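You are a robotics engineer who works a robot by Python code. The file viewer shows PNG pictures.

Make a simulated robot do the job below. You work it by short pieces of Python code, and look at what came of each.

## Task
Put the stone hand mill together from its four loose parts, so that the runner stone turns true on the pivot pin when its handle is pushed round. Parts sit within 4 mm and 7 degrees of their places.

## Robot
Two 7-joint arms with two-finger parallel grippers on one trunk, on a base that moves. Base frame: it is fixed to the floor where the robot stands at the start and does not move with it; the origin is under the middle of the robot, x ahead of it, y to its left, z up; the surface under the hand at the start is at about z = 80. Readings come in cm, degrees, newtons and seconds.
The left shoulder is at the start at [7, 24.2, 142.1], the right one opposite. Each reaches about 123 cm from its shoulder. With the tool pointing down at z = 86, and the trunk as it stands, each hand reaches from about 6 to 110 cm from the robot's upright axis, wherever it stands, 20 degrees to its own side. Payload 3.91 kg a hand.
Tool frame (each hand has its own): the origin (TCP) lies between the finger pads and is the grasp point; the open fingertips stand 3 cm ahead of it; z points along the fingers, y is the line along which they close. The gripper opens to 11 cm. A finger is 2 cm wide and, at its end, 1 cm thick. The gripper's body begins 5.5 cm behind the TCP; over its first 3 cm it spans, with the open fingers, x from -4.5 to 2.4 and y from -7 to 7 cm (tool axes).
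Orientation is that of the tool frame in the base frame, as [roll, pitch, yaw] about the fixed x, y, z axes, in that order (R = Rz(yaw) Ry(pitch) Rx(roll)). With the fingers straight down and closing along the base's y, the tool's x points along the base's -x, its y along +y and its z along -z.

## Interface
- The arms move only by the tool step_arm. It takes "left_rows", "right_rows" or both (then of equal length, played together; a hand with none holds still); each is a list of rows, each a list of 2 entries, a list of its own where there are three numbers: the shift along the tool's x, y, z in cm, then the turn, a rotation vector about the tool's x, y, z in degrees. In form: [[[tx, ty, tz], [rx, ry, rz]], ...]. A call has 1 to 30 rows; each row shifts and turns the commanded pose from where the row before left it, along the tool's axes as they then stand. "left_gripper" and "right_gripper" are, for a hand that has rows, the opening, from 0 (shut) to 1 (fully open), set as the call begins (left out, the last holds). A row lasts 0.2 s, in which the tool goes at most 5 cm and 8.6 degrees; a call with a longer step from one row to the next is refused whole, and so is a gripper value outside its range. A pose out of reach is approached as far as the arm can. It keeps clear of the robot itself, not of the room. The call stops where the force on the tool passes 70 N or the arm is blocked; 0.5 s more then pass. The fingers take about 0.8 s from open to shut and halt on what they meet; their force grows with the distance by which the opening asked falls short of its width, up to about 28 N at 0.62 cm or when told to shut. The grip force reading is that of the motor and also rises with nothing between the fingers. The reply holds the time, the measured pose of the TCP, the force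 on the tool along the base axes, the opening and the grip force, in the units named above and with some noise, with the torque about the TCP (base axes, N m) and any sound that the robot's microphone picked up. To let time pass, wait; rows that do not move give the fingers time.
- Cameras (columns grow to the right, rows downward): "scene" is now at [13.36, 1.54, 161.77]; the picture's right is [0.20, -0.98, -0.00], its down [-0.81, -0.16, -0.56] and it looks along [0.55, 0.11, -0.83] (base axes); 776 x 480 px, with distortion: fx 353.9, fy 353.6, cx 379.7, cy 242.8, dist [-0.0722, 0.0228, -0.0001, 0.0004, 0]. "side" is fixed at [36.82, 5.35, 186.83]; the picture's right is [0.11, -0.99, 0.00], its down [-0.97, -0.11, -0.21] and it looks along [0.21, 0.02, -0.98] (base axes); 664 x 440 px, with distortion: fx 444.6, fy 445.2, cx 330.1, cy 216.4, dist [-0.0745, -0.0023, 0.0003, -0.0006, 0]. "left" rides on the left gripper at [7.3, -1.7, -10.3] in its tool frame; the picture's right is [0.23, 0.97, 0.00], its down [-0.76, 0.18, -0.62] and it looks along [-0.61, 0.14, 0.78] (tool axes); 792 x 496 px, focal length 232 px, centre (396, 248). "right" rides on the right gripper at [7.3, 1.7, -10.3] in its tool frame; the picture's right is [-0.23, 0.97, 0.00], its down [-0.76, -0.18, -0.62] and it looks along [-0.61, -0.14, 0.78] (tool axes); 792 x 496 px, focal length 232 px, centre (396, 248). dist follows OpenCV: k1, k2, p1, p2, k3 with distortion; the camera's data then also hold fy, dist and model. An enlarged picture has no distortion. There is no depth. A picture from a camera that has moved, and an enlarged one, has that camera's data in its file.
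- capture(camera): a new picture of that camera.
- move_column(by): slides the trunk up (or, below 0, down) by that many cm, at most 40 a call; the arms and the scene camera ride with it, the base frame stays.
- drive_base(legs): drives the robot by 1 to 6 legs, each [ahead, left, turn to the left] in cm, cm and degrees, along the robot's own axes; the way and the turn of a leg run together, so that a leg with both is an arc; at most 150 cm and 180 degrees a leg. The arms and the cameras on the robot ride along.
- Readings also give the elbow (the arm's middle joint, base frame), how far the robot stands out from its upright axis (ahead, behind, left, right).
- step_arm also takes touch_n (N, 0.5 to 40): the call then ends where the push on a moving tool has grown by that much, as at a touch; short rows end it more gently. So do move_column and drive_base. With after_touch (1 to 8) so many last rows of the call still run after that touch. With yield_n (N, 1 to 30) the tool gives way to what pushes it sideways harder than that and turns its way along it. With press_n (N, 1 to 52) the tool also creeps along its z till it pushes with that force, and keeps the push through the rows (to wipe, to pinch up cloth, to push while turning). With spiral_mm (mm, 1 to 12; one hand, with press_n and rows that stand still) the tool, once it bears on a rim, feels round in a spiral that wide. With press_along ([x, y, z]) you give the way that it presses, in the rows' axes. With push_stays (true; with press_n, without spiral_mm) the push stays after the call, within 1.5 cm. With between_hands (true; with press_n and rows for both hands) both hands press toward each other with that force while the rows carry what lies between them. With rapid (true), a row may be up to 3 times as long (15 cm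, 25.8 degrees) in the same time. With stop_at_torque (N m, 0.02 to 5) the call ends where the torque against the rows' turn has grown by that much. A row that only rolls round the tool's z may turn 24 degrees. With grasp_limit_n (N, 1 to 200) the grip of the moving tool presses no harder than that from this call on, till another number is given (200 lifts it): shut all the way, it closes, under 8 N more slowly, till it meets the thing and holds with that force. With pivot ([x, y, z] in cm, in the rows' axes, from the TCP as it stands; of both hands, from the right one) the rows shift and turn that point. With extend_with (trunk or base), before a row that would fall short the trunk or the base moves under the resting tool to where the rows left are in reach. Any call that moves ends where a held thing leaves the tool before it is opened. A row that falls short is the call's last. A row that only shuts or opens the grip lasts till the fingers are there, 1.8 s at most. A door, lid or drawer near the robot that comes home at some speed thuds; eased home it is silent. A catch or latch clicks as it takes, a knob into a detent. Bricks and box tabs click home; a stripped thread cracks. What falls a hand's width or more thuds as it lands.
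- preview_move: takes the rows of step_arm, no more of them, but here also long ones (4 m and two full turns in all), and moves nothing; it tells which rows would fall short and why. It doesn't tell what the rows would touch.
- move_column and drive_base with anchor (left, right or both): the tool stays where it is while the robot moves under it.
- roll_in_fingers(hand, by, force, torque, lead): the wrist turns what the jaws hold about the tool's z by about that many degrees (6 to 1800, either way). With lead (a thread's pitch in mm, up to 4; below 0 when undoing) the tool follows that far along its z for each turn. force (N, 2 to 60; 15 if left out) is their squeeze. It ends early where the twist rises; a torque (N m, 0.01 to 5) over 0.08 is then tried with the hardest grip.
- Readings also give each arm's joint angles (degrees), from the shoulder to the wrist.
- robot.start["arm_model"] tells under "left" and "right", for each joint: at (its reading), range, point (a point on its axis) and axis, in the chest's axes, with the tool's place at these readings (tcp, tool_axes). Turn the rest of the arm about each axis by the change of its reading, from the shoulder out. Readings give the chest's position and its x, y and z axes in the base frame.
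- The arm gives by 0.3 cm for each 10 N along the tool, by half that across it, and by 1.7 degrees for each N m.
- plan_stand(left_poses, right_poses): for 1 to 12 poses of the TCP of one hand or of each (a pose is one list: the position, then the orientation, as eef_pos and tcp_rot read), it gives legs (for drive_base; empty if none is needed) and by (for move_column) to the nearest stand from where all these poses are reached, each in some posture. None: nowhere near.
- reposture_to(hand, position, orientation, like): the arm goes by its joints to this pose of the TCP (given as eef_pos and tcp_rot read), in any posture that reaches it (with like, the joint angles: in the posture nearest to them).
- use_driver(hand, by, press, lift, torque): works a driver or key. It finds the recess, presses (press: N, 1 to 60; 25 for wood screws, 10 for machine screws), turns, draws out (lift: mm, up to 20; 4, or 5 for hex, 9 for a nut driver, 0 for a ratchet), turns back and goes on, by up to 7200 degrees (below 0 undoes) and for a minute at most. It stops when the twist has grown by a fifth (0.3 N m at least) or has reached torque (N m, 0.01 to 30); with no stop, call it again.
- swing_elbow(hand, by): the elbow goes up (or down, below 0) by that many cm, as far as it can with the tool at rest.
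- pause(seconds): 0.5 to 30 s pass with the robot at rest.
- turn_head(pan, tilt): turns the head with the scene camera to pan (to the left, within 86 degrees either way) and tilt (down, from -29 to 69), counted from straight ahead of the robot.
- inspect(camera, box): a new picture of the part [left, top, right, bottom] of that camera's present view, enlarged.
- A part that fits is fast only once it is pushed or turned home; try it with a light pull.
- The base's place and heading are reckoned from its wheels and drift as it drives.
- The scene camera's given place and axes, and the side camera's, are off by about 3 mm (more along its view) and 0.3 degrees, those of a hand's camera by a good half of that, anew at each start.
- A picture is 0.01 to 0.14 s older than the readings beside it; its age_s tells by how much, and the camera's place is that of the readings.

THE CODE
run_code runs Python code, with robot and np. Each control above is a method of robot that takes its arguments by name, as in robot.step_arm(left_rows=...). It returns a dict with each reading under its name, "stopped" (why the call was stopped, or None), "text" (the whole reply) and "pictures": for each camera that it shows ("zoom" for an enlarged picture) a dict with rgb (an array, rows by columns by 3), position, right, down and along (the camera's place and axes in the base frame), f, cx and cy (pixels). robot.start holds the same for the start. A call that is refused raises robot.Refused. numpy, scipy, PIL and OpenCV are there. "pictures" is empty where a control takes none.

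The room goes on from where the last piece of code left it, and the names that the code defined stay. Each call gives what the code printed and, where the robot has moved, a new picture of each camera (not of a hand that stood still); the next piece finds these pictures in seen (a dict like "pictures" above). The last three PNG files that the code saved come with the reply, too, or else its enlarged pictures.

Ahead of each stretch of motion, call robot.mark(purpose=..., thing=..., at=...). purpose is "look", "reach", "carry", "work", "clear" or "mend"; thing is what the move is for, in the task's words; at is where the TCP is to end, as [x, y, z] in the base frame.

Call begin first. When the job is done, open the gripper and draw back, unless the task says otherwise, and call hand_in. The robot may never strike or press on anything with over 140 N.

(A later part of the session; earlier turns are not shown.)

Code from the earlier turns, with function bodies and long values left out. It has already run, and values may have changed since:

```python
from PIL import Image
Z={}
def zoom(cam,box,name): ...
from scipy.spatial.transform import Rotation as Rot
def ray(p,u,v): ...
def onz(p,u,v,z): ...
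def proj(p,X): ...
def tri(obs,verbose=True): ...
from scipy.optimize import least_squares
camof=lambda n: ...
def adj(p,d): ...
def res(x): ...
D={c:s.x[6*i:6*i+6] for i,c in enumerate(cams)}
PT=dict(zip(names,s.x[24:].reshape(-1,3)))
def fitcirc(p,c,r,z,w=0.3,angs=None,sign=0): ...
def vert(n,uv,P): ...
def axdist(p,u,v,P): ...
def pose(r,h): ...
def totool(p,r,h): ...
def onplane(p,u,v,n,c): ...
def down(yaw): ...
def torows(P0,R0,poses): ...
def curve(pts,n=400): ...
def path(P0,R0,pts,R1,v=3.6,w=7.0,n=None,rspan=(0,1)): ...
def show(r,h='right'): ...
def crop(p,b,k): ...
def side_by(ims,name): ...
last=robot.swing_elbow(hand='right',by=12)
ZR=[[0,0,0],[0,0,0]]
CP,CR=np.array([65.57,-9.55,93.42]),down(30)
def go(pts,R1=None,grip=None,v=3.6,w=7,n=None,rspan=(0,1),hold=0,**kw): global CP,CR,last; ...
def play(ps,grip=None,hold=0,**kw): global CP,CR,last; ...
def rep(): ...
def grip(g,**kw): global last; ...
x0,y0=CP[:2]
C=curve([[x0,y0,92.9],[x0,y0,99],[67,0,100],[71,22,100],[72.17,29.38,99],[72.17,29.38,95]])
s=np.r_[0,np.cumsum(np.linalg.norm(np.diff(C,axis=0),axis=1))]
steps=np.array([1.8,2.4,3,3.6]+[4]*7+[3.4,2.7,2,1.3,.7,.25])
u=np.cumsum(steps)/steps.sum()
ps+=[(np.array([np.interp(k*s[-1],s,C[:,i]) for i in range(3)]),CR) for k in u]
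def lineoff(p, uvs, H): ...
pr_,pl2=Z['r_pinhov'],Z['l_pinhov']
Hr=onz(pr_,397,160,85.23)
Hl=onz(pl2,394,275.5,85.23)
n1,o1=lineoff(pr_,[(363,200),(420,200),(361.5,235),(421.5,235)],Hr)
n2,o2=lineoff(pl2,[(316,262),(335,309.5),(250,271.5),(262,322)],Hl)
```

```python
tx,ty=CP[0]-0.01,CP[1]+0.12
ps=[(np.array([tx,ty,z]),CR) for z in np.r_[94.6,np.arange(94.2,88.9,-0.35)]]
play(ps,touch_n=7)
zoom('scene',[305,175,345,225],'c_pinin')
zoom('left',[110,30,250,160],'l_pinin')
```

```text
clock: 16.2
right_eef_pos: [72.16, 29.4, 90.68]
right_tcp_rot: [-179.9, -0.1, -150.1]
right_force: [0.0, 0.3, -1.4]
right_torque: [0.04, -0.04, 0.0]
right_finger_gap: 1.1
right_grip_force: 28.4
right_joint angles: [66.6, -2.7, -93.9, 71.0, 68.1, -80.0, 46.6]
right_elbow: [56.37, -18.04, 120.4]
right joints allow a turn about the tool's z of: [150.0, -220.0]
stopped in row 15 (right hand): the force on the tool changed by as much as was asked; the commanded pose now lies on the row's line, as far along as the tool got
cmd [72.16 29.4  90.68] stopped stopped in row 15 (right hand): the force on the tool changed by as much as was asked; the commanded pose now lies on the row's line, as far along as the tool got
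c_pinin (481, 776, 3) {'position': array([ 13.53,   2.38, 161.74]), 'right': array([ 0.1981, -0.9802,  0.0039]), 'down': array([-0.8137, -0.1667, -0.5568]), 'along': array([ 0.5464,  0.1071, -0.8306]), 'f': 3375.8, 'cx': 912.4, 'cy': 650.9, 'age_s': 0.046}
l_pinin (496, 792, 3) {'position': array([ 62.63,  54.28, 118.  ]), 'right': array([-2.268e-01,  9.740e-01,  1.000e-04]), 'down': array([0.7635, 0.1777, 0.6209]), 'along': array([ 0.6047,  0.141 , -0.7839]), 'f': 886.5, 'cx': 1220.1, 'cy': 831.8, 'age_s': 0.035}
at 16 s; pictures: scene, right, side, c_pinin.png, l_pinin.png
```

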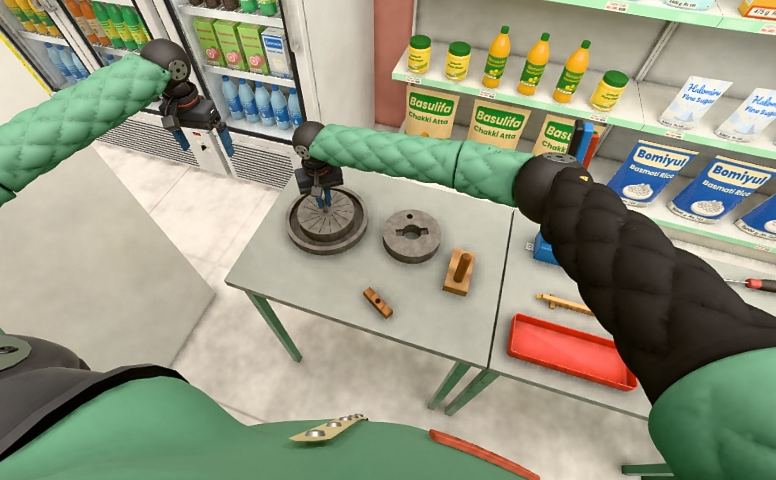

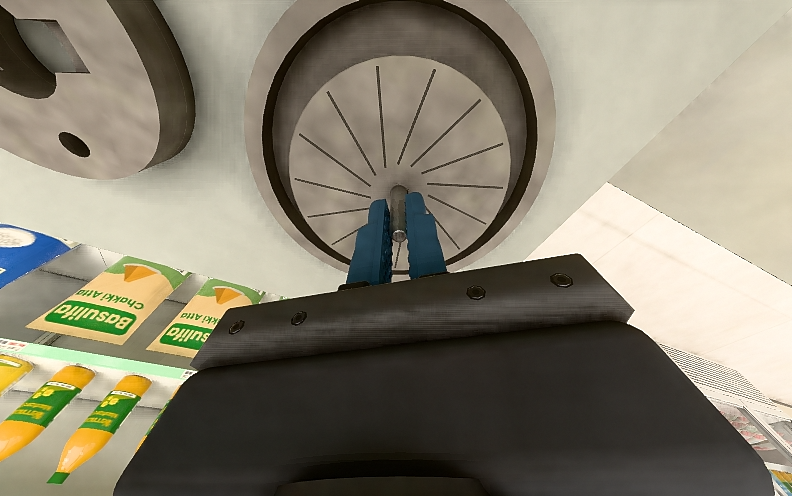

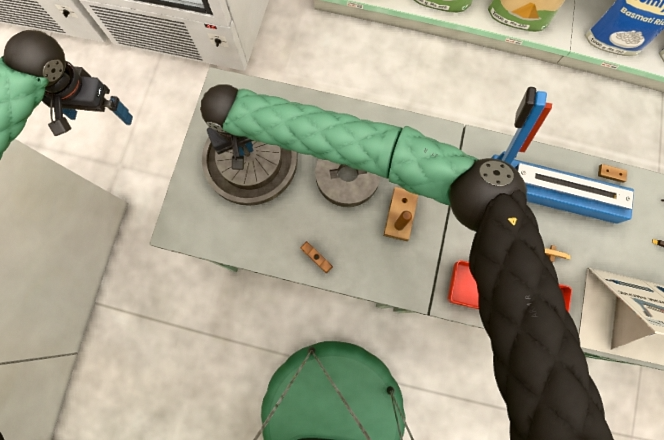

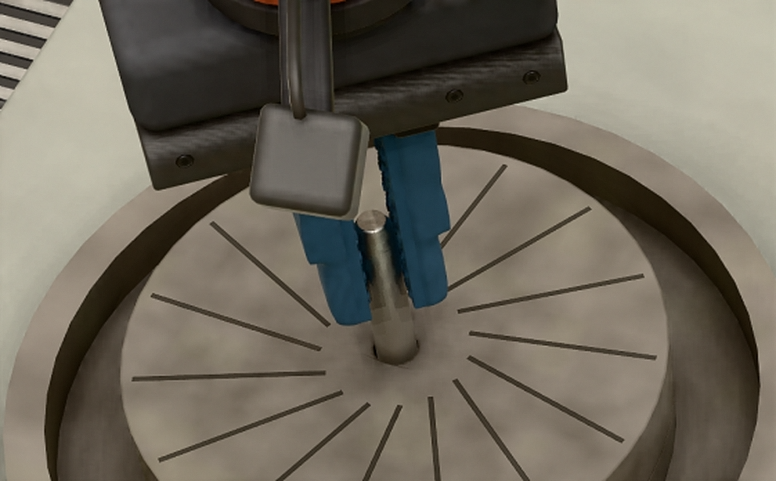

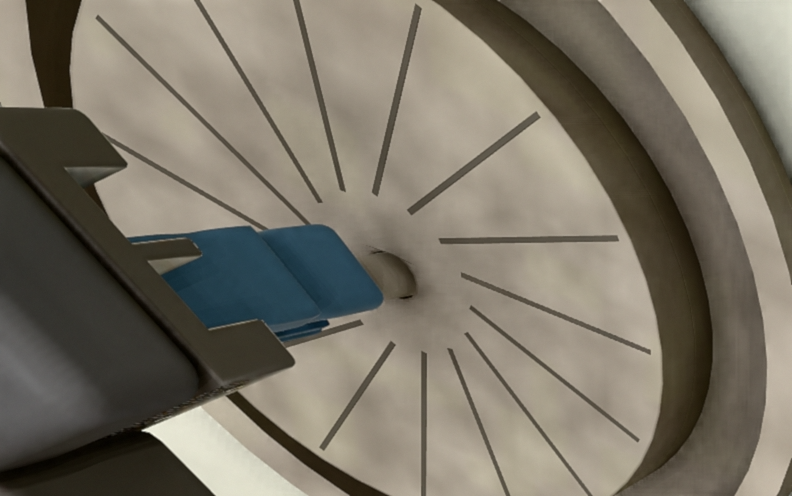

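```python
robot.mark(purpose='work',thing='pivot pin',at=[72.16,29.4,90.6])
last=robot.step_arm(right_rows=[ZR]*6,press_n=18);rep()
p=zoom('right',[330,130,470,260],'r_pinin')
```

```text
clock: 17.6
right_eef_pos: [72.15, 29.42, 90.67]
right_tcp_rot: [-179.8, -0.1, -150.1]
right_force: [0.3, -1.7, 16.7]
right_mean force: [-0.57, -0.75, 15.74]
right_torque: [-0.08, 0.05, -0.01]
right_finger_gap: 1.1
right_grip_force: 27.3
right_joint angles: [66.5, -3.0, -93.8, 70.4, 68.1, -80.0, 46.3]
right_elbow: [55.89, -17.65, 120.3]
right joints allow a turn about the tool's z of: [150.0, -220.0]
cmd [72.16 29.4  90.68] stopped None
r_pinin (496, 792, 3) {'position': array([ 64.94,  27.22, 101.2 ]), 'right': array([-0.2887,  0.9574, -0.0065]), 'down': array([0.7496, 0.2303, 0.6207]), 'along': array([ 0.5956,  0.1744, -0.784 ]), 'f': 886.5, 'cx': 380.7, 'cy': 450.2, 'age_s': 0.053}
at 18 s; pictures: scene, side, r_pinin.png
```

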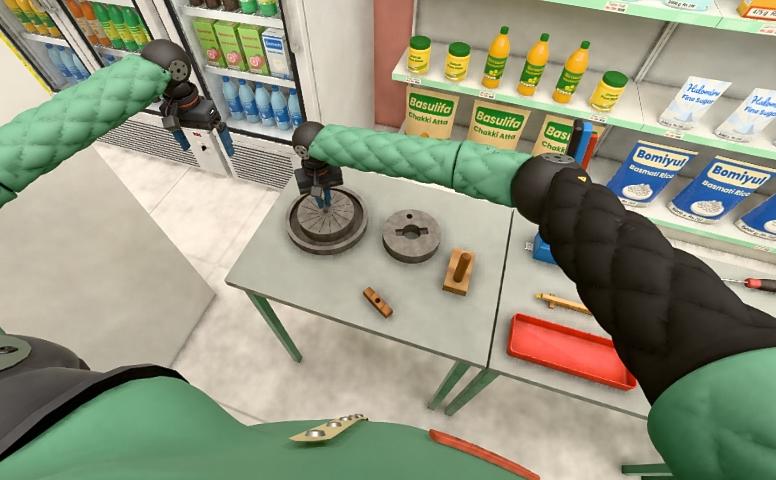

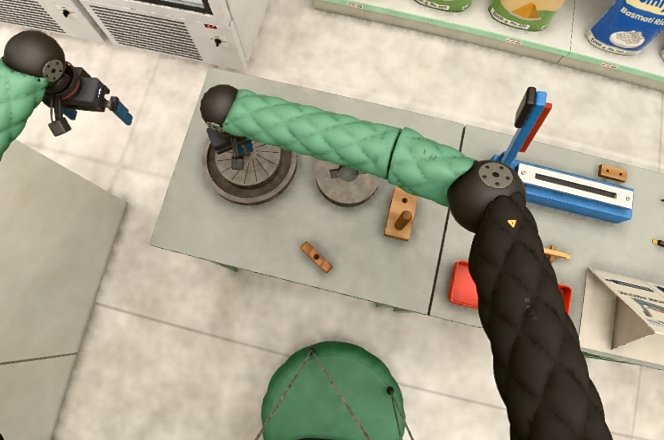

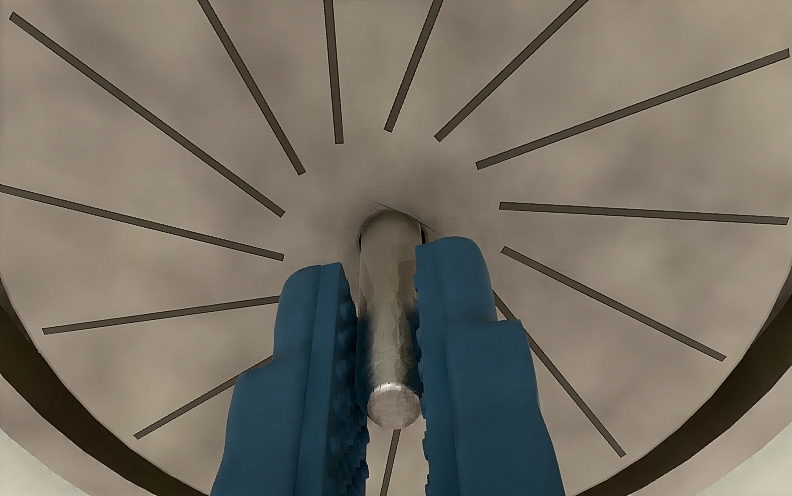

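```python
PINXY=np.array([72.16,29.42])
robot.mark(purpose='clear',thing='pivot pin',at=[72.16,29.4,95])
grip(0.25)
CP=np.array([72.16,29.41,last['right_eef_pos'][2]]);CR=down(30)
RC=np.array([70.87,4.76]);YR=105.6
ur=np.array([np.cos(np.radians(YR+90)),np.sin(np.radians(YR+90))])
G=RC+5.19*ur;print(G)
robot.mark(purpose='reach',thing='runner stone',at=[G[0],G[1],83.8])
go([[72.16,29.41,97],[71.5,26,99],[G[0]+.5,G[1]+3,98],[*G,95],[*G,89.5]],down(YR),grip=0.66,rspan=(0.12,0.92),w=8)
p=zoom('right',[230,60,560,270],'r_runpre')
```

```text
clock: 19.1
right_eef_pos: [72.18, 29.34, 90.79]
right_tcp_rot: [-179.9, -0.3, -150.1]
right_force: [-1.7, -0.1, -0.7]
right_mean force: [0.24, 0.55, 0.07]
right_torque: [0.01, 0.0, -0.01]
right_finger_gap: 2.78
right_grip_force: 0.1
right_joint angles: [66.5, -2.8, -93.6, 70.9, 68.1, -80.3, 46.4]
right_elbow: [56.34, -17.67, 120.11]
right joints allow a turn about the tool's z of: [150.0, -220.0]
cmd [72.16 29.4  90.68] stopped None
[65.87118628  3.36430613]
clock: 23.0
right_eef_pos: [65.76, 3.28, 88.79]
right_tcp_rot: [180.0, -0.1, -74.7]
right_force: [-0.2, -0.4, -0.3]
right_torque: [-0.02, 0.02, -0.01]
right_finger_gap: 7.28
right_grip_force: 0.0
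right_joint angles: [70.8, 24.4, -103.8, 100.6, 67.3, -72.6, -23.3]
right_elbow: [54.65, -43.29, 124.4]
right joints allow a turn about the tool's z of: [250.0, -150.0]
cmd [65.87  3.36 89.5 ] stopped None
r_runpre (496, 792, 3) {'position': array([65.99, -4.1 , 99.17]), 'right': array([-0.9993, -0.0374,  0.    ]), 'down': array([-0.0293,  0.783 ,  0.6213]), 'along': array([-0.0232,  0.6209, -0.7836]), 'f': 548.8, 'cx': 398.4, 'cy': 444.0, 'age_s': 0.047}
at 23 s; pictures: scene, right, side, r_runpre.png
```

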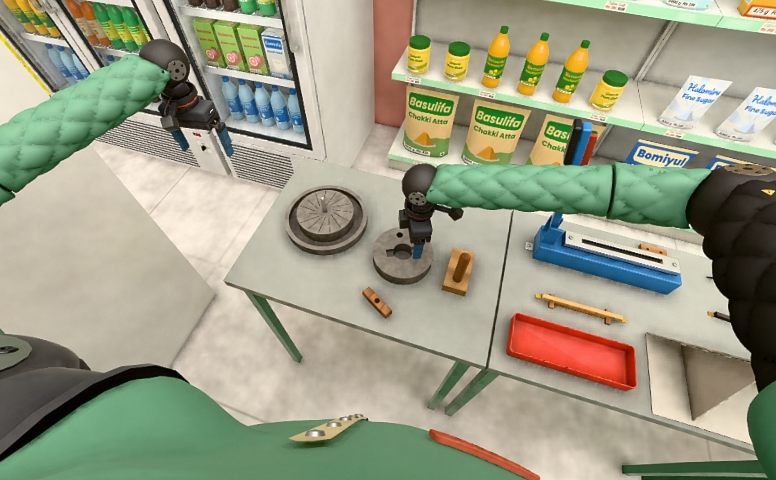

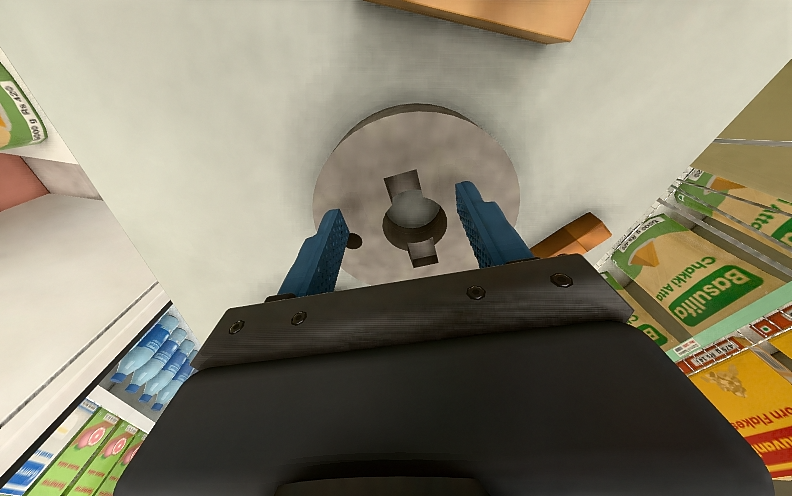

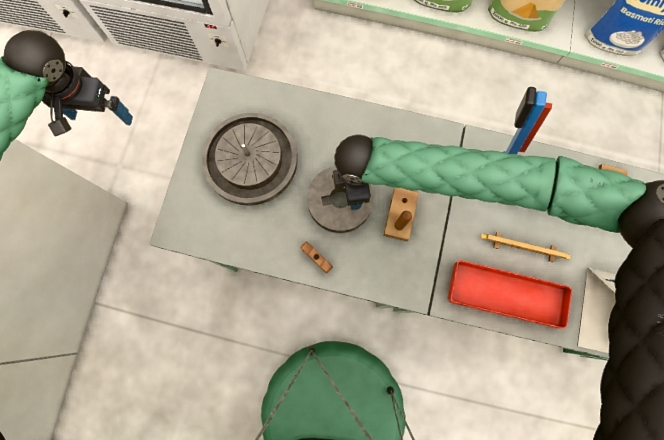

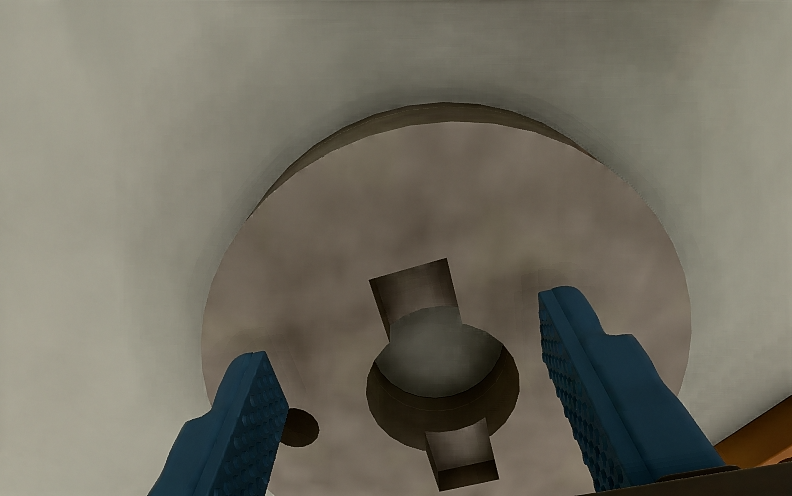

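```python
print(last['text'])
S2=dict(seen)
pr_=Z['r_runpre']
c0=onz(pr_,443,385,83.81);print(c0)
print('outer',fitcirc(pr_,c0,7.97,83.81,w=.5,angs=np.arange(180,390,5)),'eye',fitcirc(pr_,c0,2.57,83.81,w=.3))
cs=[onz(pr_,*uv,83.81) for uv in[(369,280),(446.5,258.5),(498.5,479),(440,491)]];print(np.round(cs,2),np.mean(cs,0))
d=cs[2]+cs[3]-cs[0]-cs[1];print(np.degrees(np.arctan2(d[1],d[0])))
zoom('side',[285,150,425,285],'s_all2')
zoom('scene',[345,205,485,325],'c_all2')
zoom('scene',[275,175,375,265],'c_bed2')
```

```text
clock: 23.0
left_eef_pos: [69.93, 56.01, 107.76]
left_tcp_rot: [-180.0, -0.1, 179.9]
left_force: [-0.6, 0.0, -0.6]
left_torque: [0.01, 0.03, 0.02]
left_finger_gap: 11.0
left_grip_force: 0.0
left_joint angles: [35.2, 68.2, -37.6, 102.8, 72.4, -93.3, 25.2]
left_elbow: [22.39, 73.6, 125.64]
right_eef_pos: [65.76, 3.28, 88.79]
right_tcp_rot: [180.0, -0.1, -74.7]
right_force: [-0.2, -0.4, -0.3]
right_torque: [-0.02, 0.02, -0.01]
right_finger_gap: 7.28
right_grip_force: 0.0
right_joint angles: [70.8, 24.4, -103.8, 100.6, 67.3, -72.6, -23.3]
right_elbow: [54.65, -43.29, 124.4]
right joints allow a turn about the tool's z of: [250.0, -150.0]
trunk travel left (down, up): [-86.6, 7.4]
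robot x, y, heading: [-0.06, 0.1, -0.1]
stands out: [75.2, 27.0, 83.3, 51.1]
chest position: [1.31, 0.41, 142.04]
chest axes: [[1.0, -0.0001, -0.0088], [0.0001, 1.0, -0.0034], [0.0088, 0.0034, 1.0]]
head pan, tilt: [11.4, 55.6]
[64.16099587  5.53948286 83.81      ]
outer (array([64.16,  5.82]), np.float64(7.84), 0.003) eye (array([64.17,  5.82]), np.float64(2.534), 0.009)
[[66.61  2.06 83.81]
 [64.43  1.36 83.81]
 [61.71  9.61 83.81]
 [63.86 10.31 83.81]] [64.15140796  5.83416718 83.81      ]
108.35704230417372
s_all2 (441, 664, 3) {'position': array([ 36.82,   5.35, 186.83]), 'right': array([ 0.1131, -0.9936,  0.    ]), 'down': array([-0.9704, -0.1104, -0.2146]), 'along': array([ 0.2132,  0.0243, -0.9767]), 'f': 1445.4, 'cx': 250.3, 'cy': 216.6, 'age_s': 0.041}
c_all2 (481, 776, 3) {'position': array([ 13.43,   1.97, 161.73]), 'right': array([ 0.198 , -0.9802,  0.0016]), 'down': array([-0.8134, -0.1652, -0.5577]), 'along': array([ 0.5469,  0.1091, -0.83  ]), 'f': 1404.5, 'cx': 246.1, 'cy': 151.0, 'age_s': 0.028}
c_bed2 (481, 776, 3) {'position': array([ 13.43,   1.97, 161.73]), 'right': array([ 0.198 , -0.9802,  0.0016]), 'down': array([-0.8134, -0.1652, -0.5577]), 'along': array([ 0.5469,  0.1091, -0.83  ]), 'f': 1873.6, 'cx': 680.2, 'cy': 362.6, 'age_s': 0.028}
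at 23 s; pictures: s_all2.png, c_all2.png, c_bed2.png
```

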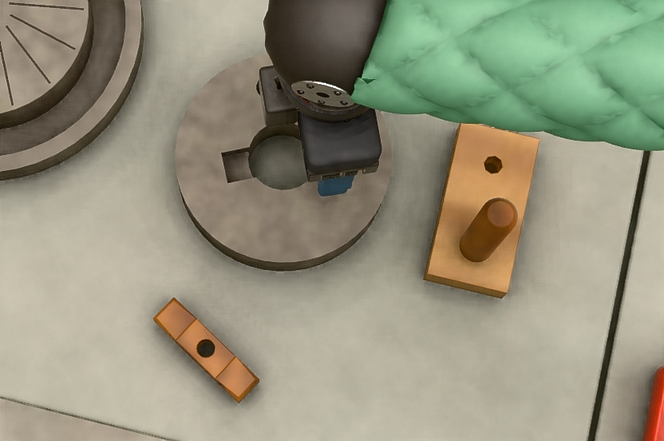

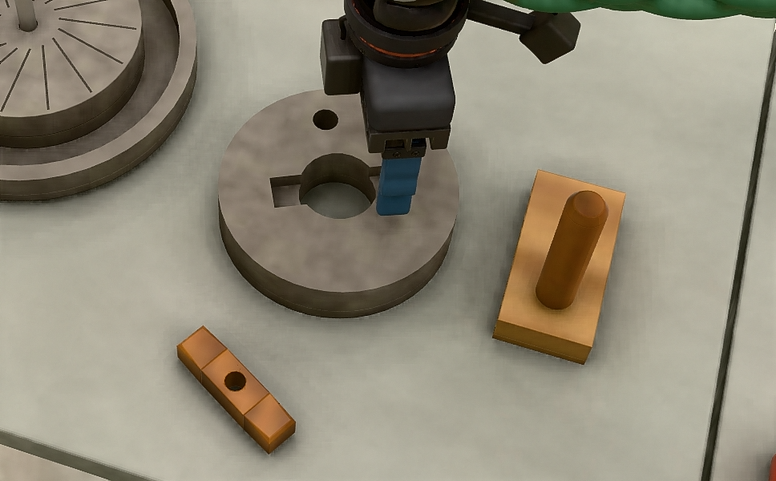

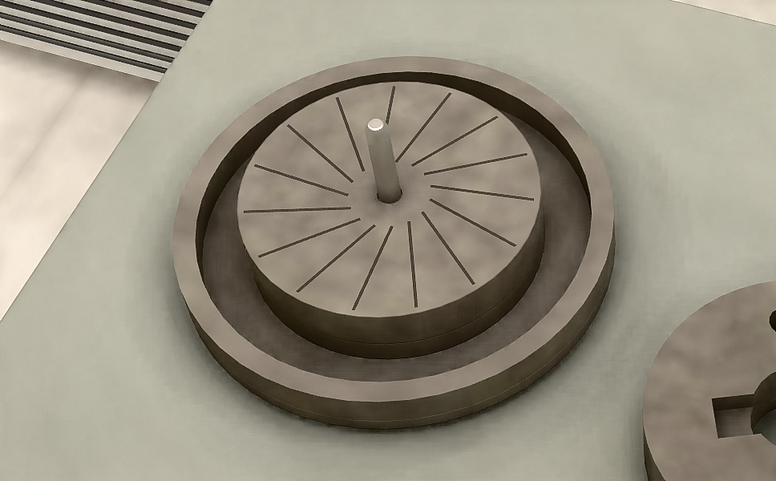

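```python
A={n:adj(Z[n],D[camof(n)]) for n in Z}
c0=np.array([64.3,5.9])
print('side',fitcirc(A['s_all2'],c0,7.97,83.81,angs=np.arange(30,230,4)),fitcirc(A['s_all2'],c0,2.57,83.81,angs=np.r_[0:75:4,140:230:4]))
print('scene',fitcirc(A['c_all2'],c0,7.97,83.81,angs=np.arange(20,290,4)),fitcirc(A['c_all2'],c0,2.57,83.81,angs=np.r_[-30:75:4,140:250:4]))
print('hole',fitcirc(A['c_all2'],[69.4,7.6],.86,83.81))
print('rynd',fitcirc(A['s_all2'],PT['rynd'],.66,82.3,w=.25),'handle',onz(A['s_all2'],502.5,214,93.74))
print('pin top',onz(A['c_bed2'],375.5,124.5,90.67),'bed',fitcirc(A['c_bed2'],PT['bedhole'],7.96,85.23))
CP,CR=pose(last,'right')
YR=108.4;ur=np.array([np.cos(np.radians(YR-90)),np.sin(np.radians(YR-90))])
G=c0+5.19*ur;B=PINXY+5.19*ur
print(robot.preview_move(right_rows=torows(CP,CR,[([*G,83.8],down(YR)),([*G,97],down(YR)),([*B,97],down(YR)),([*B,88.5],down(YR))]))['text'])
```

```text
side (array([64.2 ,  6.01]), np.float64(7.965), 0.01) (array([64.19,  6.  ]), np.float64(2.566), 0.011)
scene (array([64.09,  6.02]), np.float64(7.961), 0.009) (array([64.1 ,  6.02]), np.float64(2.576), 0.01)
hole (array([69.2 ,  7.74]), np.float64(0.859), 0.008)
rynd (array([49.63, 10.04]), np.float64(0.667), 0.008) handle [59.21187961 -8.86550593 93.74      ]
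pin top [72.20284213 29.44590529 90.67      ] bed (array([72.18, 29.46]), np.float64(7.96), 0.01)
every row is in reach
at 23 s; pictures: scene, side
```

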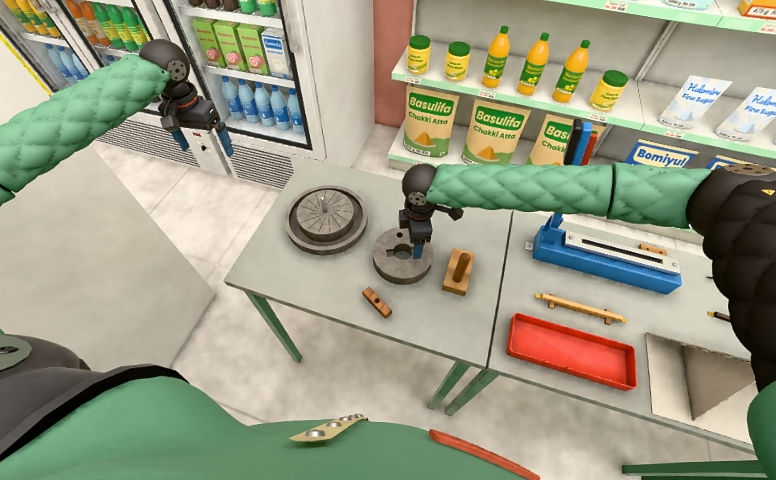

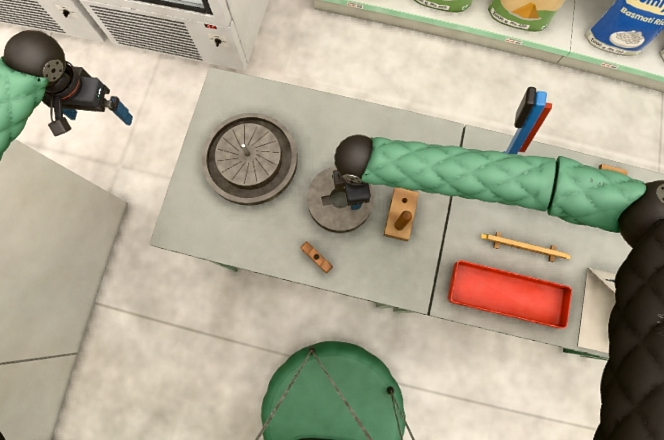

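```python
RC=np.array([64.22,5.98]);YR=108.5;ur=np.array([np.cos(np.radians(YR-90)),np.sin(np.radians(YR-90))])
G=RC+5.19*ur;print(G)
robot.mark(purpose='reach',thing='runner stone',at=[G[0],G[1],83.7])
go([[*G,89],[*G,87.6]],down(YR),v=1.8)
p=zoom('right',[300,80,640,290],'r_runpre2')
fo=fitcirc(p,RC,7.9,83.6,w=.5,angs=np.arange(170,340,5));fe=fitcirc(p,RC,2.57,83.6,w=.4,angs=np.arange(120,300,5));print(fo,fe)
P,R=pose(last,'right');print('centre in tool',R.inv().apply(np.r_[fo[0],83.6]-P))
```

```text
[69.14179977  7.62681117]
clock: 24.2
right_eef_pos: [69.21, 7.79, 87.57]
right_tcp_rot: [179.7, 0.2, -71.5]
right_force: [-0.3, 0.6, -0.5]
right_torque: [0.01, 0.02, 0.0]
right_finger_gap: 7.28
right_grip_force: 0.0
right_joint angles: [70.2, 19.0, -102.7, 92.8, 69.3, -72.2, -29.4]
right_elbow: [56.0, -38.65, 123.62]
right joints allow a turn about the tool's z of: [250.0, -140.0]
cmd [69.14  7.63 87.6 ] stopped None
r_runpre2 (496, 792, 3) {'position': array([69.81,  0.25, 98.04]), 'right': array([-0.9956, -0.0937,  0.0065]), 'down': array([-0.0692,  0.7779,  0.6246]), 'along': array([-0.0636,  0.6213, -0.7809]), 'f': 541.3, 'cx': 223.6, 'cy': 394.8, 'age_s': 0.034}
(array([63.71,  4.43]), np.float64(7.307), 0.064) (array([64.23,  6.01]), np.float64(2.723), 0.146)
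centre in tool [1.45504098 6.26107733 3.99778269]
at 24 s; pictures: scene, right, side, r_runpre2.png
```

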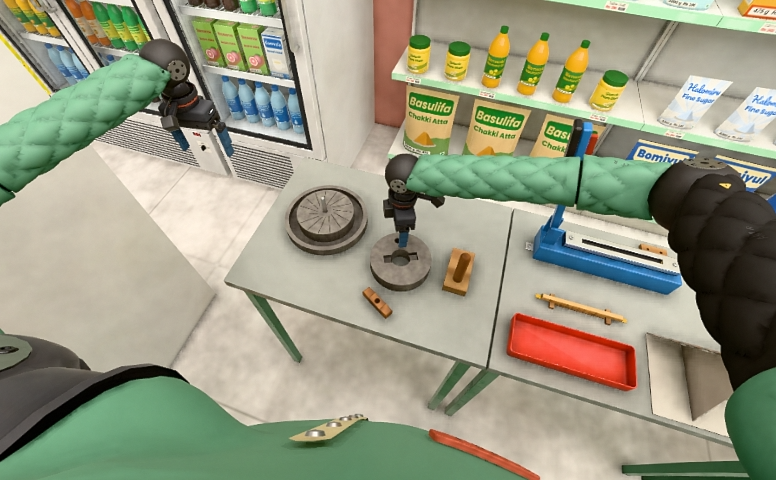

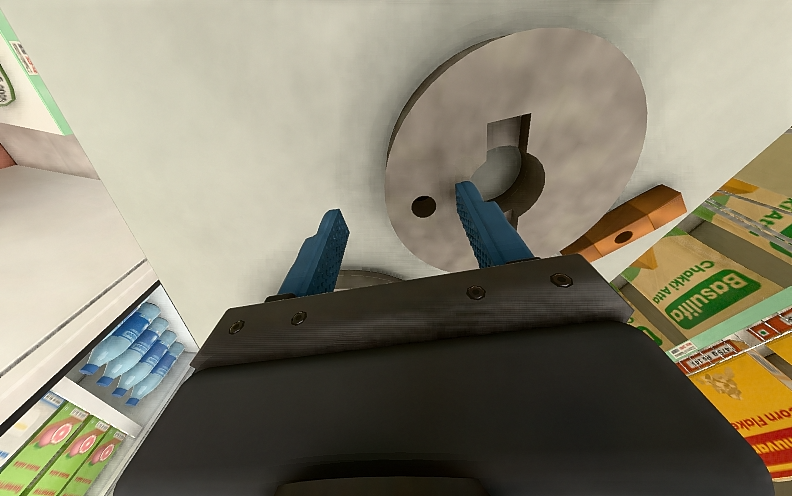

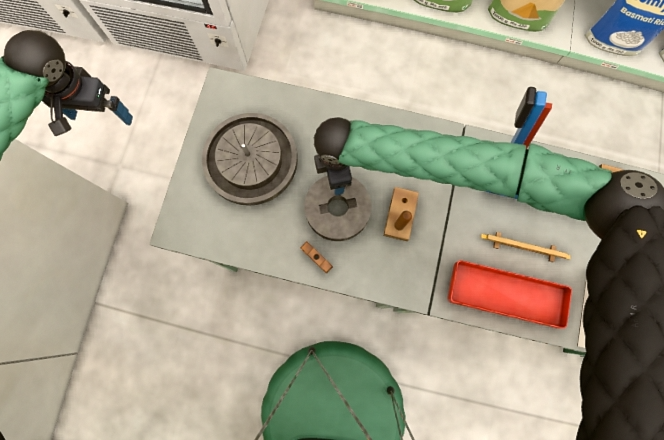

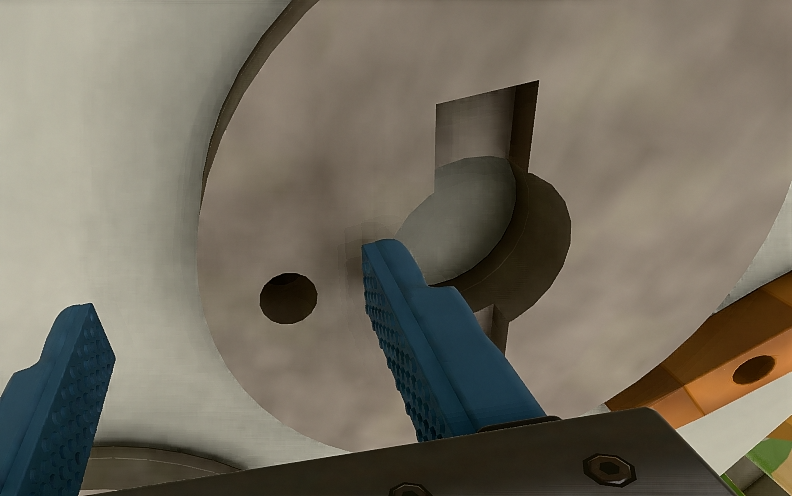

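```python
def runner_side(c0,name='s_tmp'):
    r=robot.inspect(camera='side',box=[295,160,385,255]);p=adj(r['pictures']['zoom'],D['side']);Z[name]=r['pictures']['zoom']
    c=fitcirc(p,c0,7.97,83.81,w=.7,angs=np.arange(70,310,4))
    return c,fitcirc(p,c[0],2.57,83.81,angs=np.r_[135:255:4])
c0=onz(adj(seen['side'],D['side']),337.5,206,83.81)[:2];print(c0)
print(runner_side(c0))
last=robot.pause(seconds=1.5);rep()
print(runner_side(c0))
Image.fromarray(Z['s_tmp']['rgb']).save('s_tmp.png')
```

```text
[62.05548832  6.39942013]
((array([62.12,  6.32]), np.float64(7.97), 0.001), (array([62.13,  6.33]), np.float64(2.577), 0.009))
clock: 25.7
right_eef_pos: [69.21, 7.84, 87.56]
right_tcp_rot: [179.8, 0.2, -71.5]
right_force: [0.0, -0.3, -0.3]
right_mean force: [-0.08, -0.02, -0.05]
right_torque: [0.01, 0.0, -0.06]
right_finger_gap: 7.28
right_grip_force: 0.1
right_joint angles: [70.2, 19.0, -102.7, 92.8, 69.2, -72.2, -29.3]
right_elbow: [55.57, -38.44, 123.36]
cmd [69.14  7.63 87.6 ] stopped None
((array([62.11,  6.32]), np.float64(7.966), 0.001), (array([62.12,  6.33]), np.float64(2.575), 0.01))
at 26 s; pictures: scene, side, s_tmp.png
```

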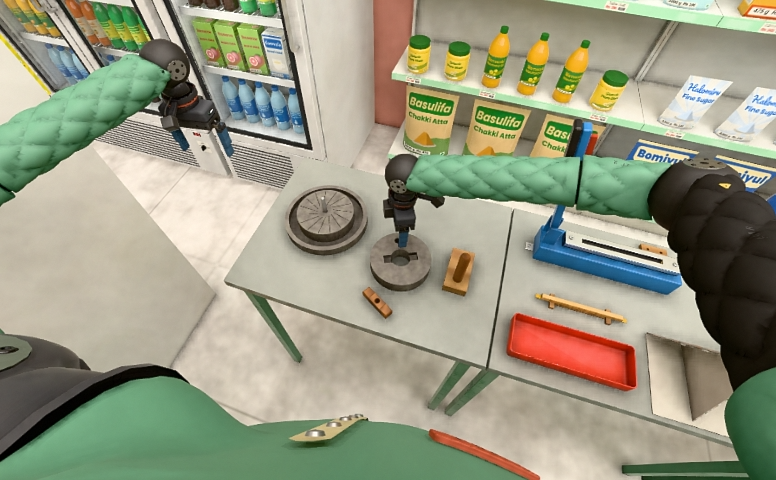

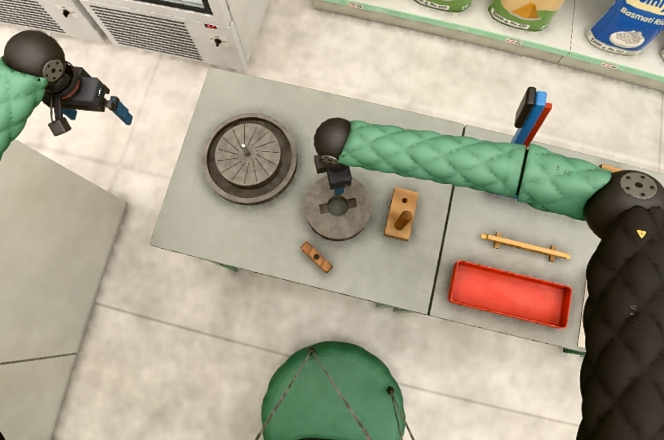

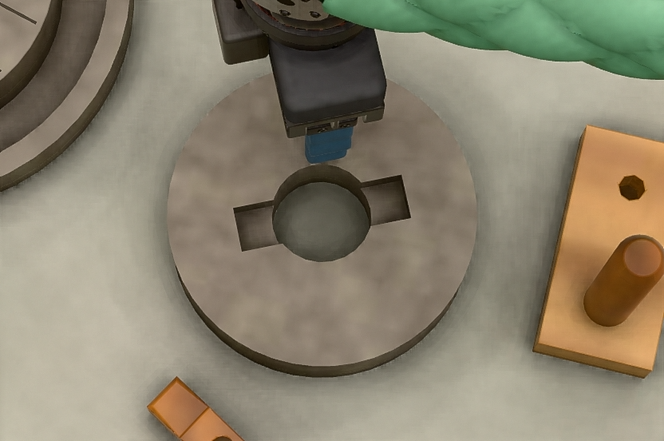

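```python
p=adj(Z['s_tmp'],D['side'])
cs=[onz(p,*uv,83.81) for uv in[(233.5,208),(242,251),(402,175.5),(410.5,217.5)]]
d=cs[0]+cs[1]-cs[2]-cs[3];YR=float(np.degrees(np.arctan2(d[1],d[0])));print(YR,np.mean(cs,0))
p=robot.inspect(camera='right',box=[360,10,670,290])['pictures']['zoom']
print('hand cam',fitcirc(p,[62.1,6.3],7.95,83.6,w=.4,angs=np.r_[150:300:4,345:400:4]))
RC=np.array([62.13,6.30]);ur=np.array([np.cos(np.radians(YR-90)),np.sin(np.radians(YR-90))])
G=RC+5.19*ur;print(G)
CP,CR=np.array([69.2,7.8,87.57]),Rot.from_euler('xyz',[179.8,0.15,-71.5],degrees=True)
robot.mark(purpose='reach',thing='runner stone',at=[G[0],G[1],83.8])
ps=[(np.r_[CP[:2]+(G-CP[:2])*k,z],down(YR)) for k,z in[(.2,87.57),(.45,87.55),(.7,87.5),(.9,87.35),(1,87.0)]]+[(np.r_[G,z],down(YR)) for z in (86.5,86,85.5,85,84.5,84.1,83.8)]
play(ps,touch_n=6)
p=zoom('right',[300,60,700,310],'r_rungr0')
```

```text
107.85792974682661 [62.10200794  6.29352011 83.81      ]
hand cam (array([62.11,  6.23]), np.float64(7.979), 0.012)
[67.06994491  7.89155405]
clock: 28.6
right_eef_pos: [66.93, 7.93, 83.98]
right_tcp_rot: [-180.0, -0.4, -71.9]
right_force: [0.4, 0.9, -0.7]
right_torque: [0.02, 0.0, -0.01]
right_finger_gap: 7.28
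right_grip_force: 0.1
right_joint angles: [67.9, 18.4, -104.6, 92.5, 65.9, -70.6, -26.8]
right_elbow: [55.06, -38.04, 121.45]
right joints allow a turn about the tool's z of: [250.0, -150.0]
cmd [67.07  7.89 83.8 ] stopped None
r_rungr0 (496, 792, 3) {'position': array([67.51,  0.47, 94.19]), 'right': array([-0.9963, -0.0854, -0.0039]), 'down': array([-0.0695,  0.7822,  0.6191]), 'along': array([-0.0499,  0.6172, -0.7853]), 'f': 460.1, 'cx': 190.1, 'cy': 372.7, 'age_s': 0.035}
at 29 s; pictures: scene, right, side, r_rungr0.png
```

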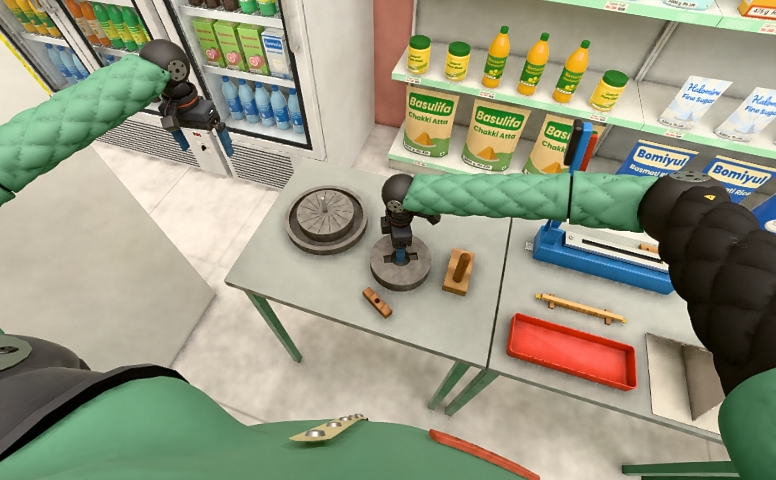

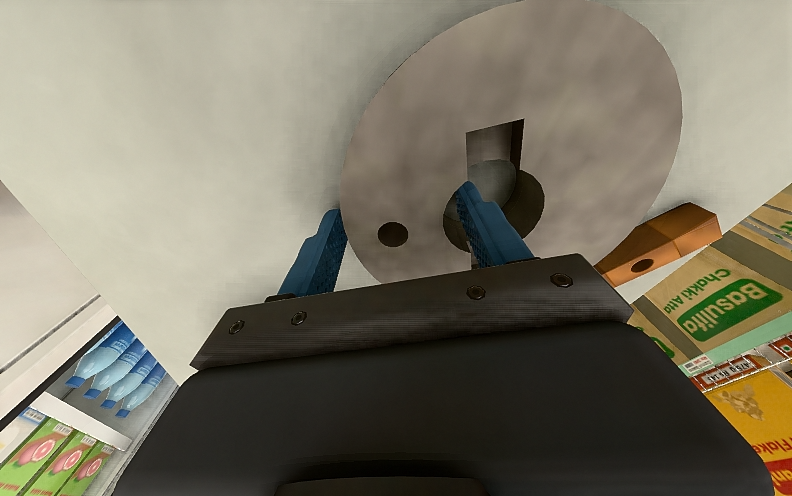

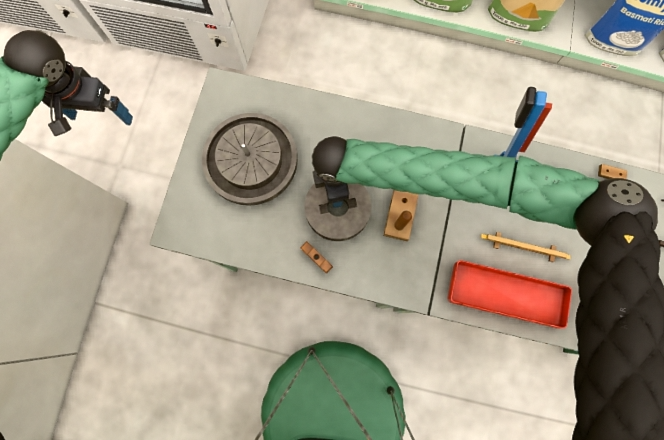

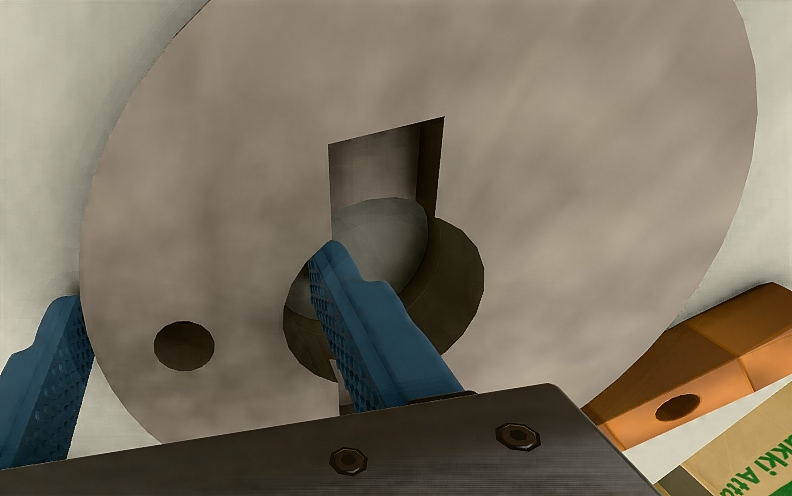

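```python
grip(0)
pg0=zoom('right',[300,0,700,290],'r_rungr1');stg0=last
robot.mark(purpose='carry',thing='runner stone',at=[77.1,31.0,88.9])
go([[*G,87.0]],v=0.7,hold=2)
pg1=zoom('right',[300,0,700,290],'r_rungr2');stg1=last
zoom('scene',[345,205,485,325],'c_runlift')
```

```text
clock: 29.6
right_eef_pos: [67.14, 7.82, 83.74]
right_tcp_rot: [179.9, -0.2, -72.3]
right_force: [3.4, -1.0, 1.5]
right_mean force: [1.18, 0.11, 0.65]
right_torque: [0.16, -0.39, -0.11]
right_finger_gap: 5.69
right_grip_force: 27.7
right_joint angles: [67.8, 18.5, -104.4, 92.5, 66.2, -70.6, -26.8]
right_elbow: [55.2, -37.79, 121.49]
right joints allow a turn about the tool's z of: [250.0, -150.0]
cmd [67.07  7.89 83.8 ] stopped None
r_rungr1 (496, 792, 3) {'position': array([67.64,  0.53, 94.25]), 'right': array([-9.969e-01, -7.980e-02, -6.000e-04]), 'down': array([-0.0629,  0.7815,  0.6206]), 'along': array([-0.049 ,  0.6187, -0.7841]), 'f': 397.4, 'cx': 218.1, 'cy': 424.2, 'age_s': 0.038}
clock: 31.6
right_eef_pos: [66.92, 7.94, 86.94]
right_tcp_rot: [-179.5, -0.1, -72.3]
right_force: [-0.4, -0.5, -15.8]
right_mean force: [0.0, -0.13, -15.73]
right_torque: [0.24, -0.8, 0.02]
right_finger_gap: 5.69
right_grip_force: 28.2
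right_joint angles: [69.7, 19.4, -103.6, 95.5, 67.0, -72.1, -25.7]
right_elbow: [55.74, -38.89, 122.93]
right joints allow a turn about the tool's z of: [250.0, -150.0]
cmd [67.07  7.89 87.  ] stopped None
r_rungr2 (496, 792, 3) {'position': array([67.63,  0.39, 97.36]), 'right': array([-0.9967, -0.0814, -0.0076]), 'down': array([-0.0683,  0.7781,  0.6245]), 'along': array([-0.045 ,  0.6228, -0.781 ]), 'f': 397.4, 'cx': 218.1, 'cy': 424.2, 'age_s': 0.024}
c_runlift (481, 776, 3) {'position': array([ 13.65,   2.06, 161.57]), 'right': array([ 0.1981, -0.9802,  0.0019]), 'down': array([-0.8141, -0.1656, -0.5565]), 'along': array([ 0.5458,  0.1087, -0.8308]), 'f': 1404.5, 'cx': 246.1, 'cy': 151.0, 'age_s': 0.039}
at 32 s; pictures: scene, right, side, r_rungr1.png, r_rungr2.png, c_runlift.png
```

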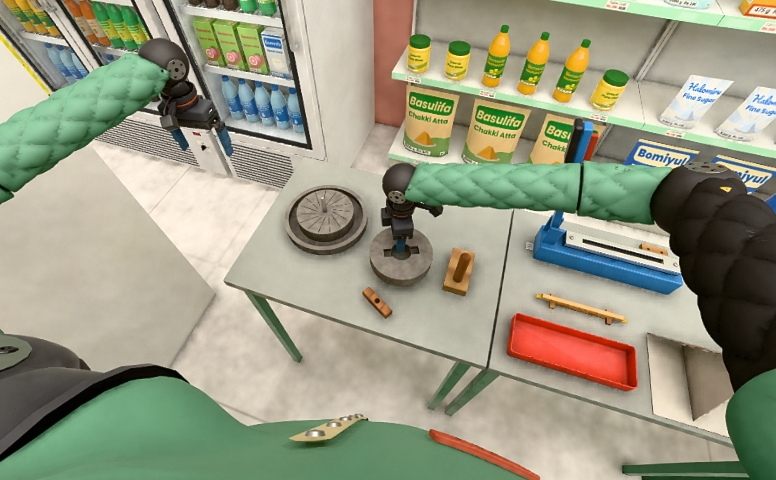

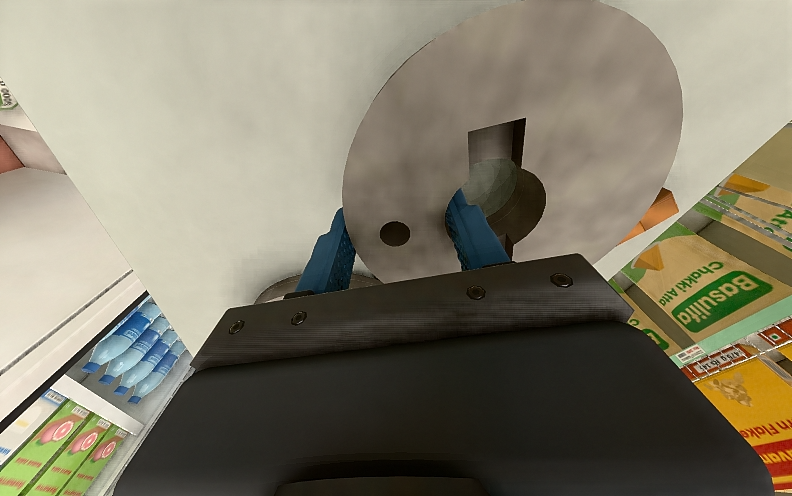

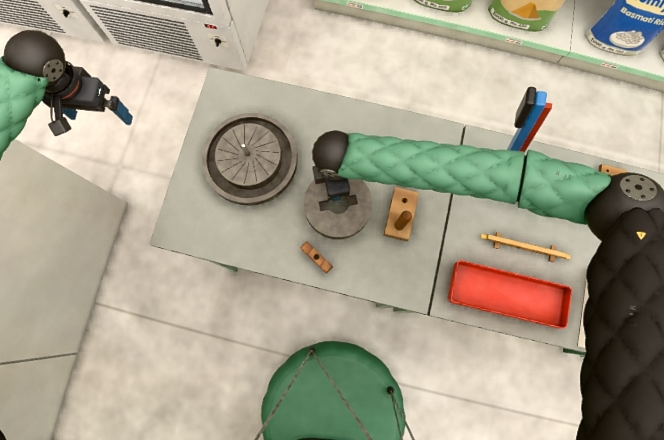

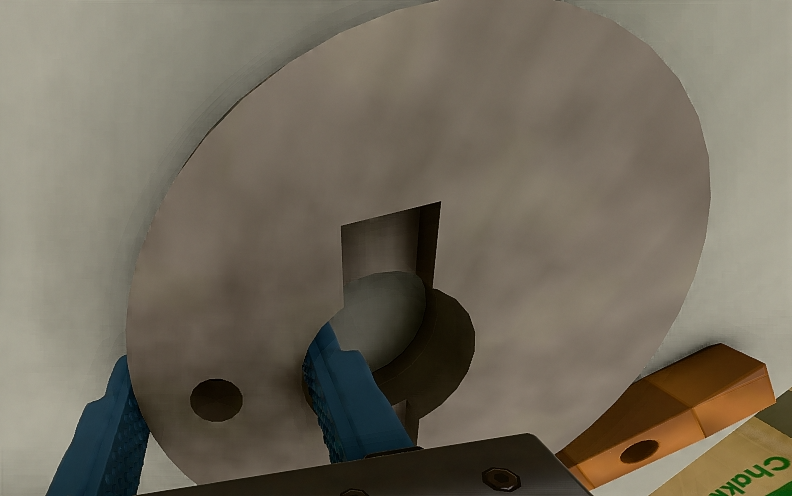

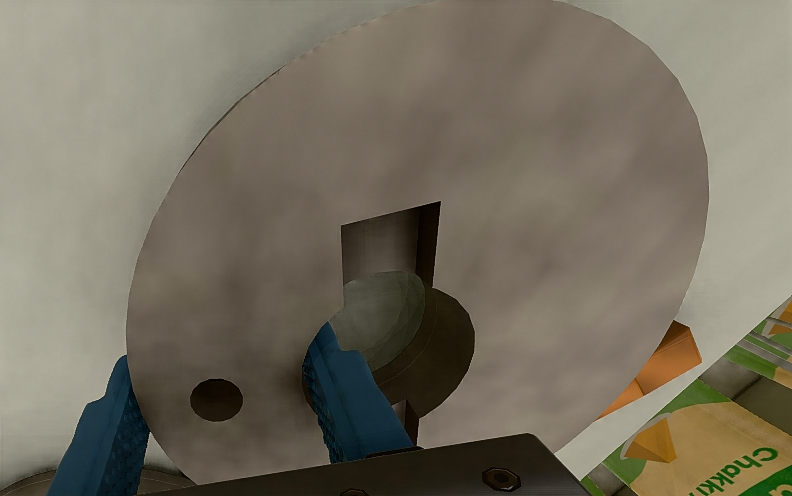

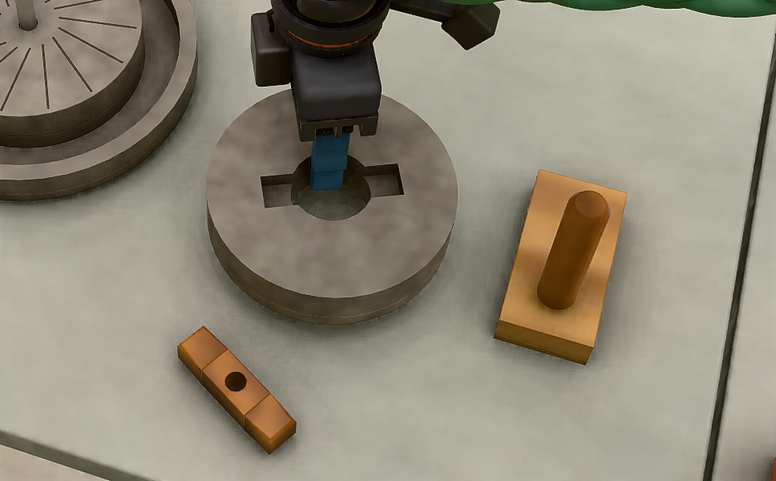

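```python
P,R=pose(stg0,'right')
f=fitcirc(pg0,RC,7.95,83.6,w=.4,angs=np.r_[150:300:4,345:400:4]);print(f,'in tool',R.inv().apply(np.r_[f[0],83.6]-P))
print(runner_side(RC)[0])
B=PINXY+5.12*ur;print(B)
CP=np.array([67.0,7.92,86.97])
robot.mark(purpose='carry',thing='runner stone',at=[B[0],B[1],88.9])
go([[67.0,7.92,96],[70,14,98.5],[B[0]-1,B[1]-2,98],[*B,97.5],[*B,95.4]],v=2.2,hold=1)
zoom('right',[300,0,700,290],'r_runhov')
zoom('scene',[275,140,385,260],'c_runhov')
zoom('left',[0,0,300,200],'l_runhov')
```

```text
(array([62.02,  6.34]), np.float64(7.91), 0.002) in tool [-0.14719808  5.32734415  0.14878522]
(array([62.78,  6.35]), np.float64(8.208), 0.001)
[77.03331752 30.990088  ]
clock: 37.4
right_eef_pos: [76.79, 30.94, 95.59]
right_tcp_rot: [-179.7, 0.0, -72.0]
right_force: [0.5, 0.5, -15.7]
right_torque: [0.27, -0.8, 0.05]
right_finger_gap: 5.69
right_grip_force: 27.8
right_joint angles: [73.8, -5.3, -97.4, 65.9, 76.8, -77.7, -34.2]
right_elbow: [58.19, -15.73, 126.48]
right joints allow a turn about the tool's z of: [210.0, -130.0]
cmd [77.03 30.99 95.4 ] stopped None
r_runhov (496, 792, 3) {'position': array([ 77.43,  23.44, 106.03]), 'right': array([-0.9967, -0.0813, -0.0028]), 'down': array([-0.0653,  0.7786,  0.6241]), 'along': array([-0.0485,  0.6222, -0.7813]), 'f': 397.4, 'cx': 218.1, 'cy': 424.2, 'age_s': 0.043}
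c_runhov (481, 776, 3) {'position': array([ 13.75,   2.46, 161.53]), 'right': array([ 0.1981, -0.9802,  0.0042]), 'down': array([-0.8145, -0.167 , -0.5556]), 'along': array([ 0.5453,  0.1066, -0.8314]), 'f': 1401.5, 'cx': 587.4, 'cy': 412.4, 'age_s': 0.024}
l_runhov (496, 792, 3) {'position': array([ 62.62,  54.27, 118.  ]), 'right': array([-2.267e-01,  9.740e-01,  2.000e-04]), 'down': array([0.7635, 0.1776, 0.6209]), 'along': array([ 0.6047,  0.1409, -0.7839]), 'f': 576.2, 'cx': 982.1, 'cy': 615.0, 'age_s': 0.047}
at 37 s; pictures: scene, right, side, r_runhov.png, c_runhov.png, l_runhov.png
```

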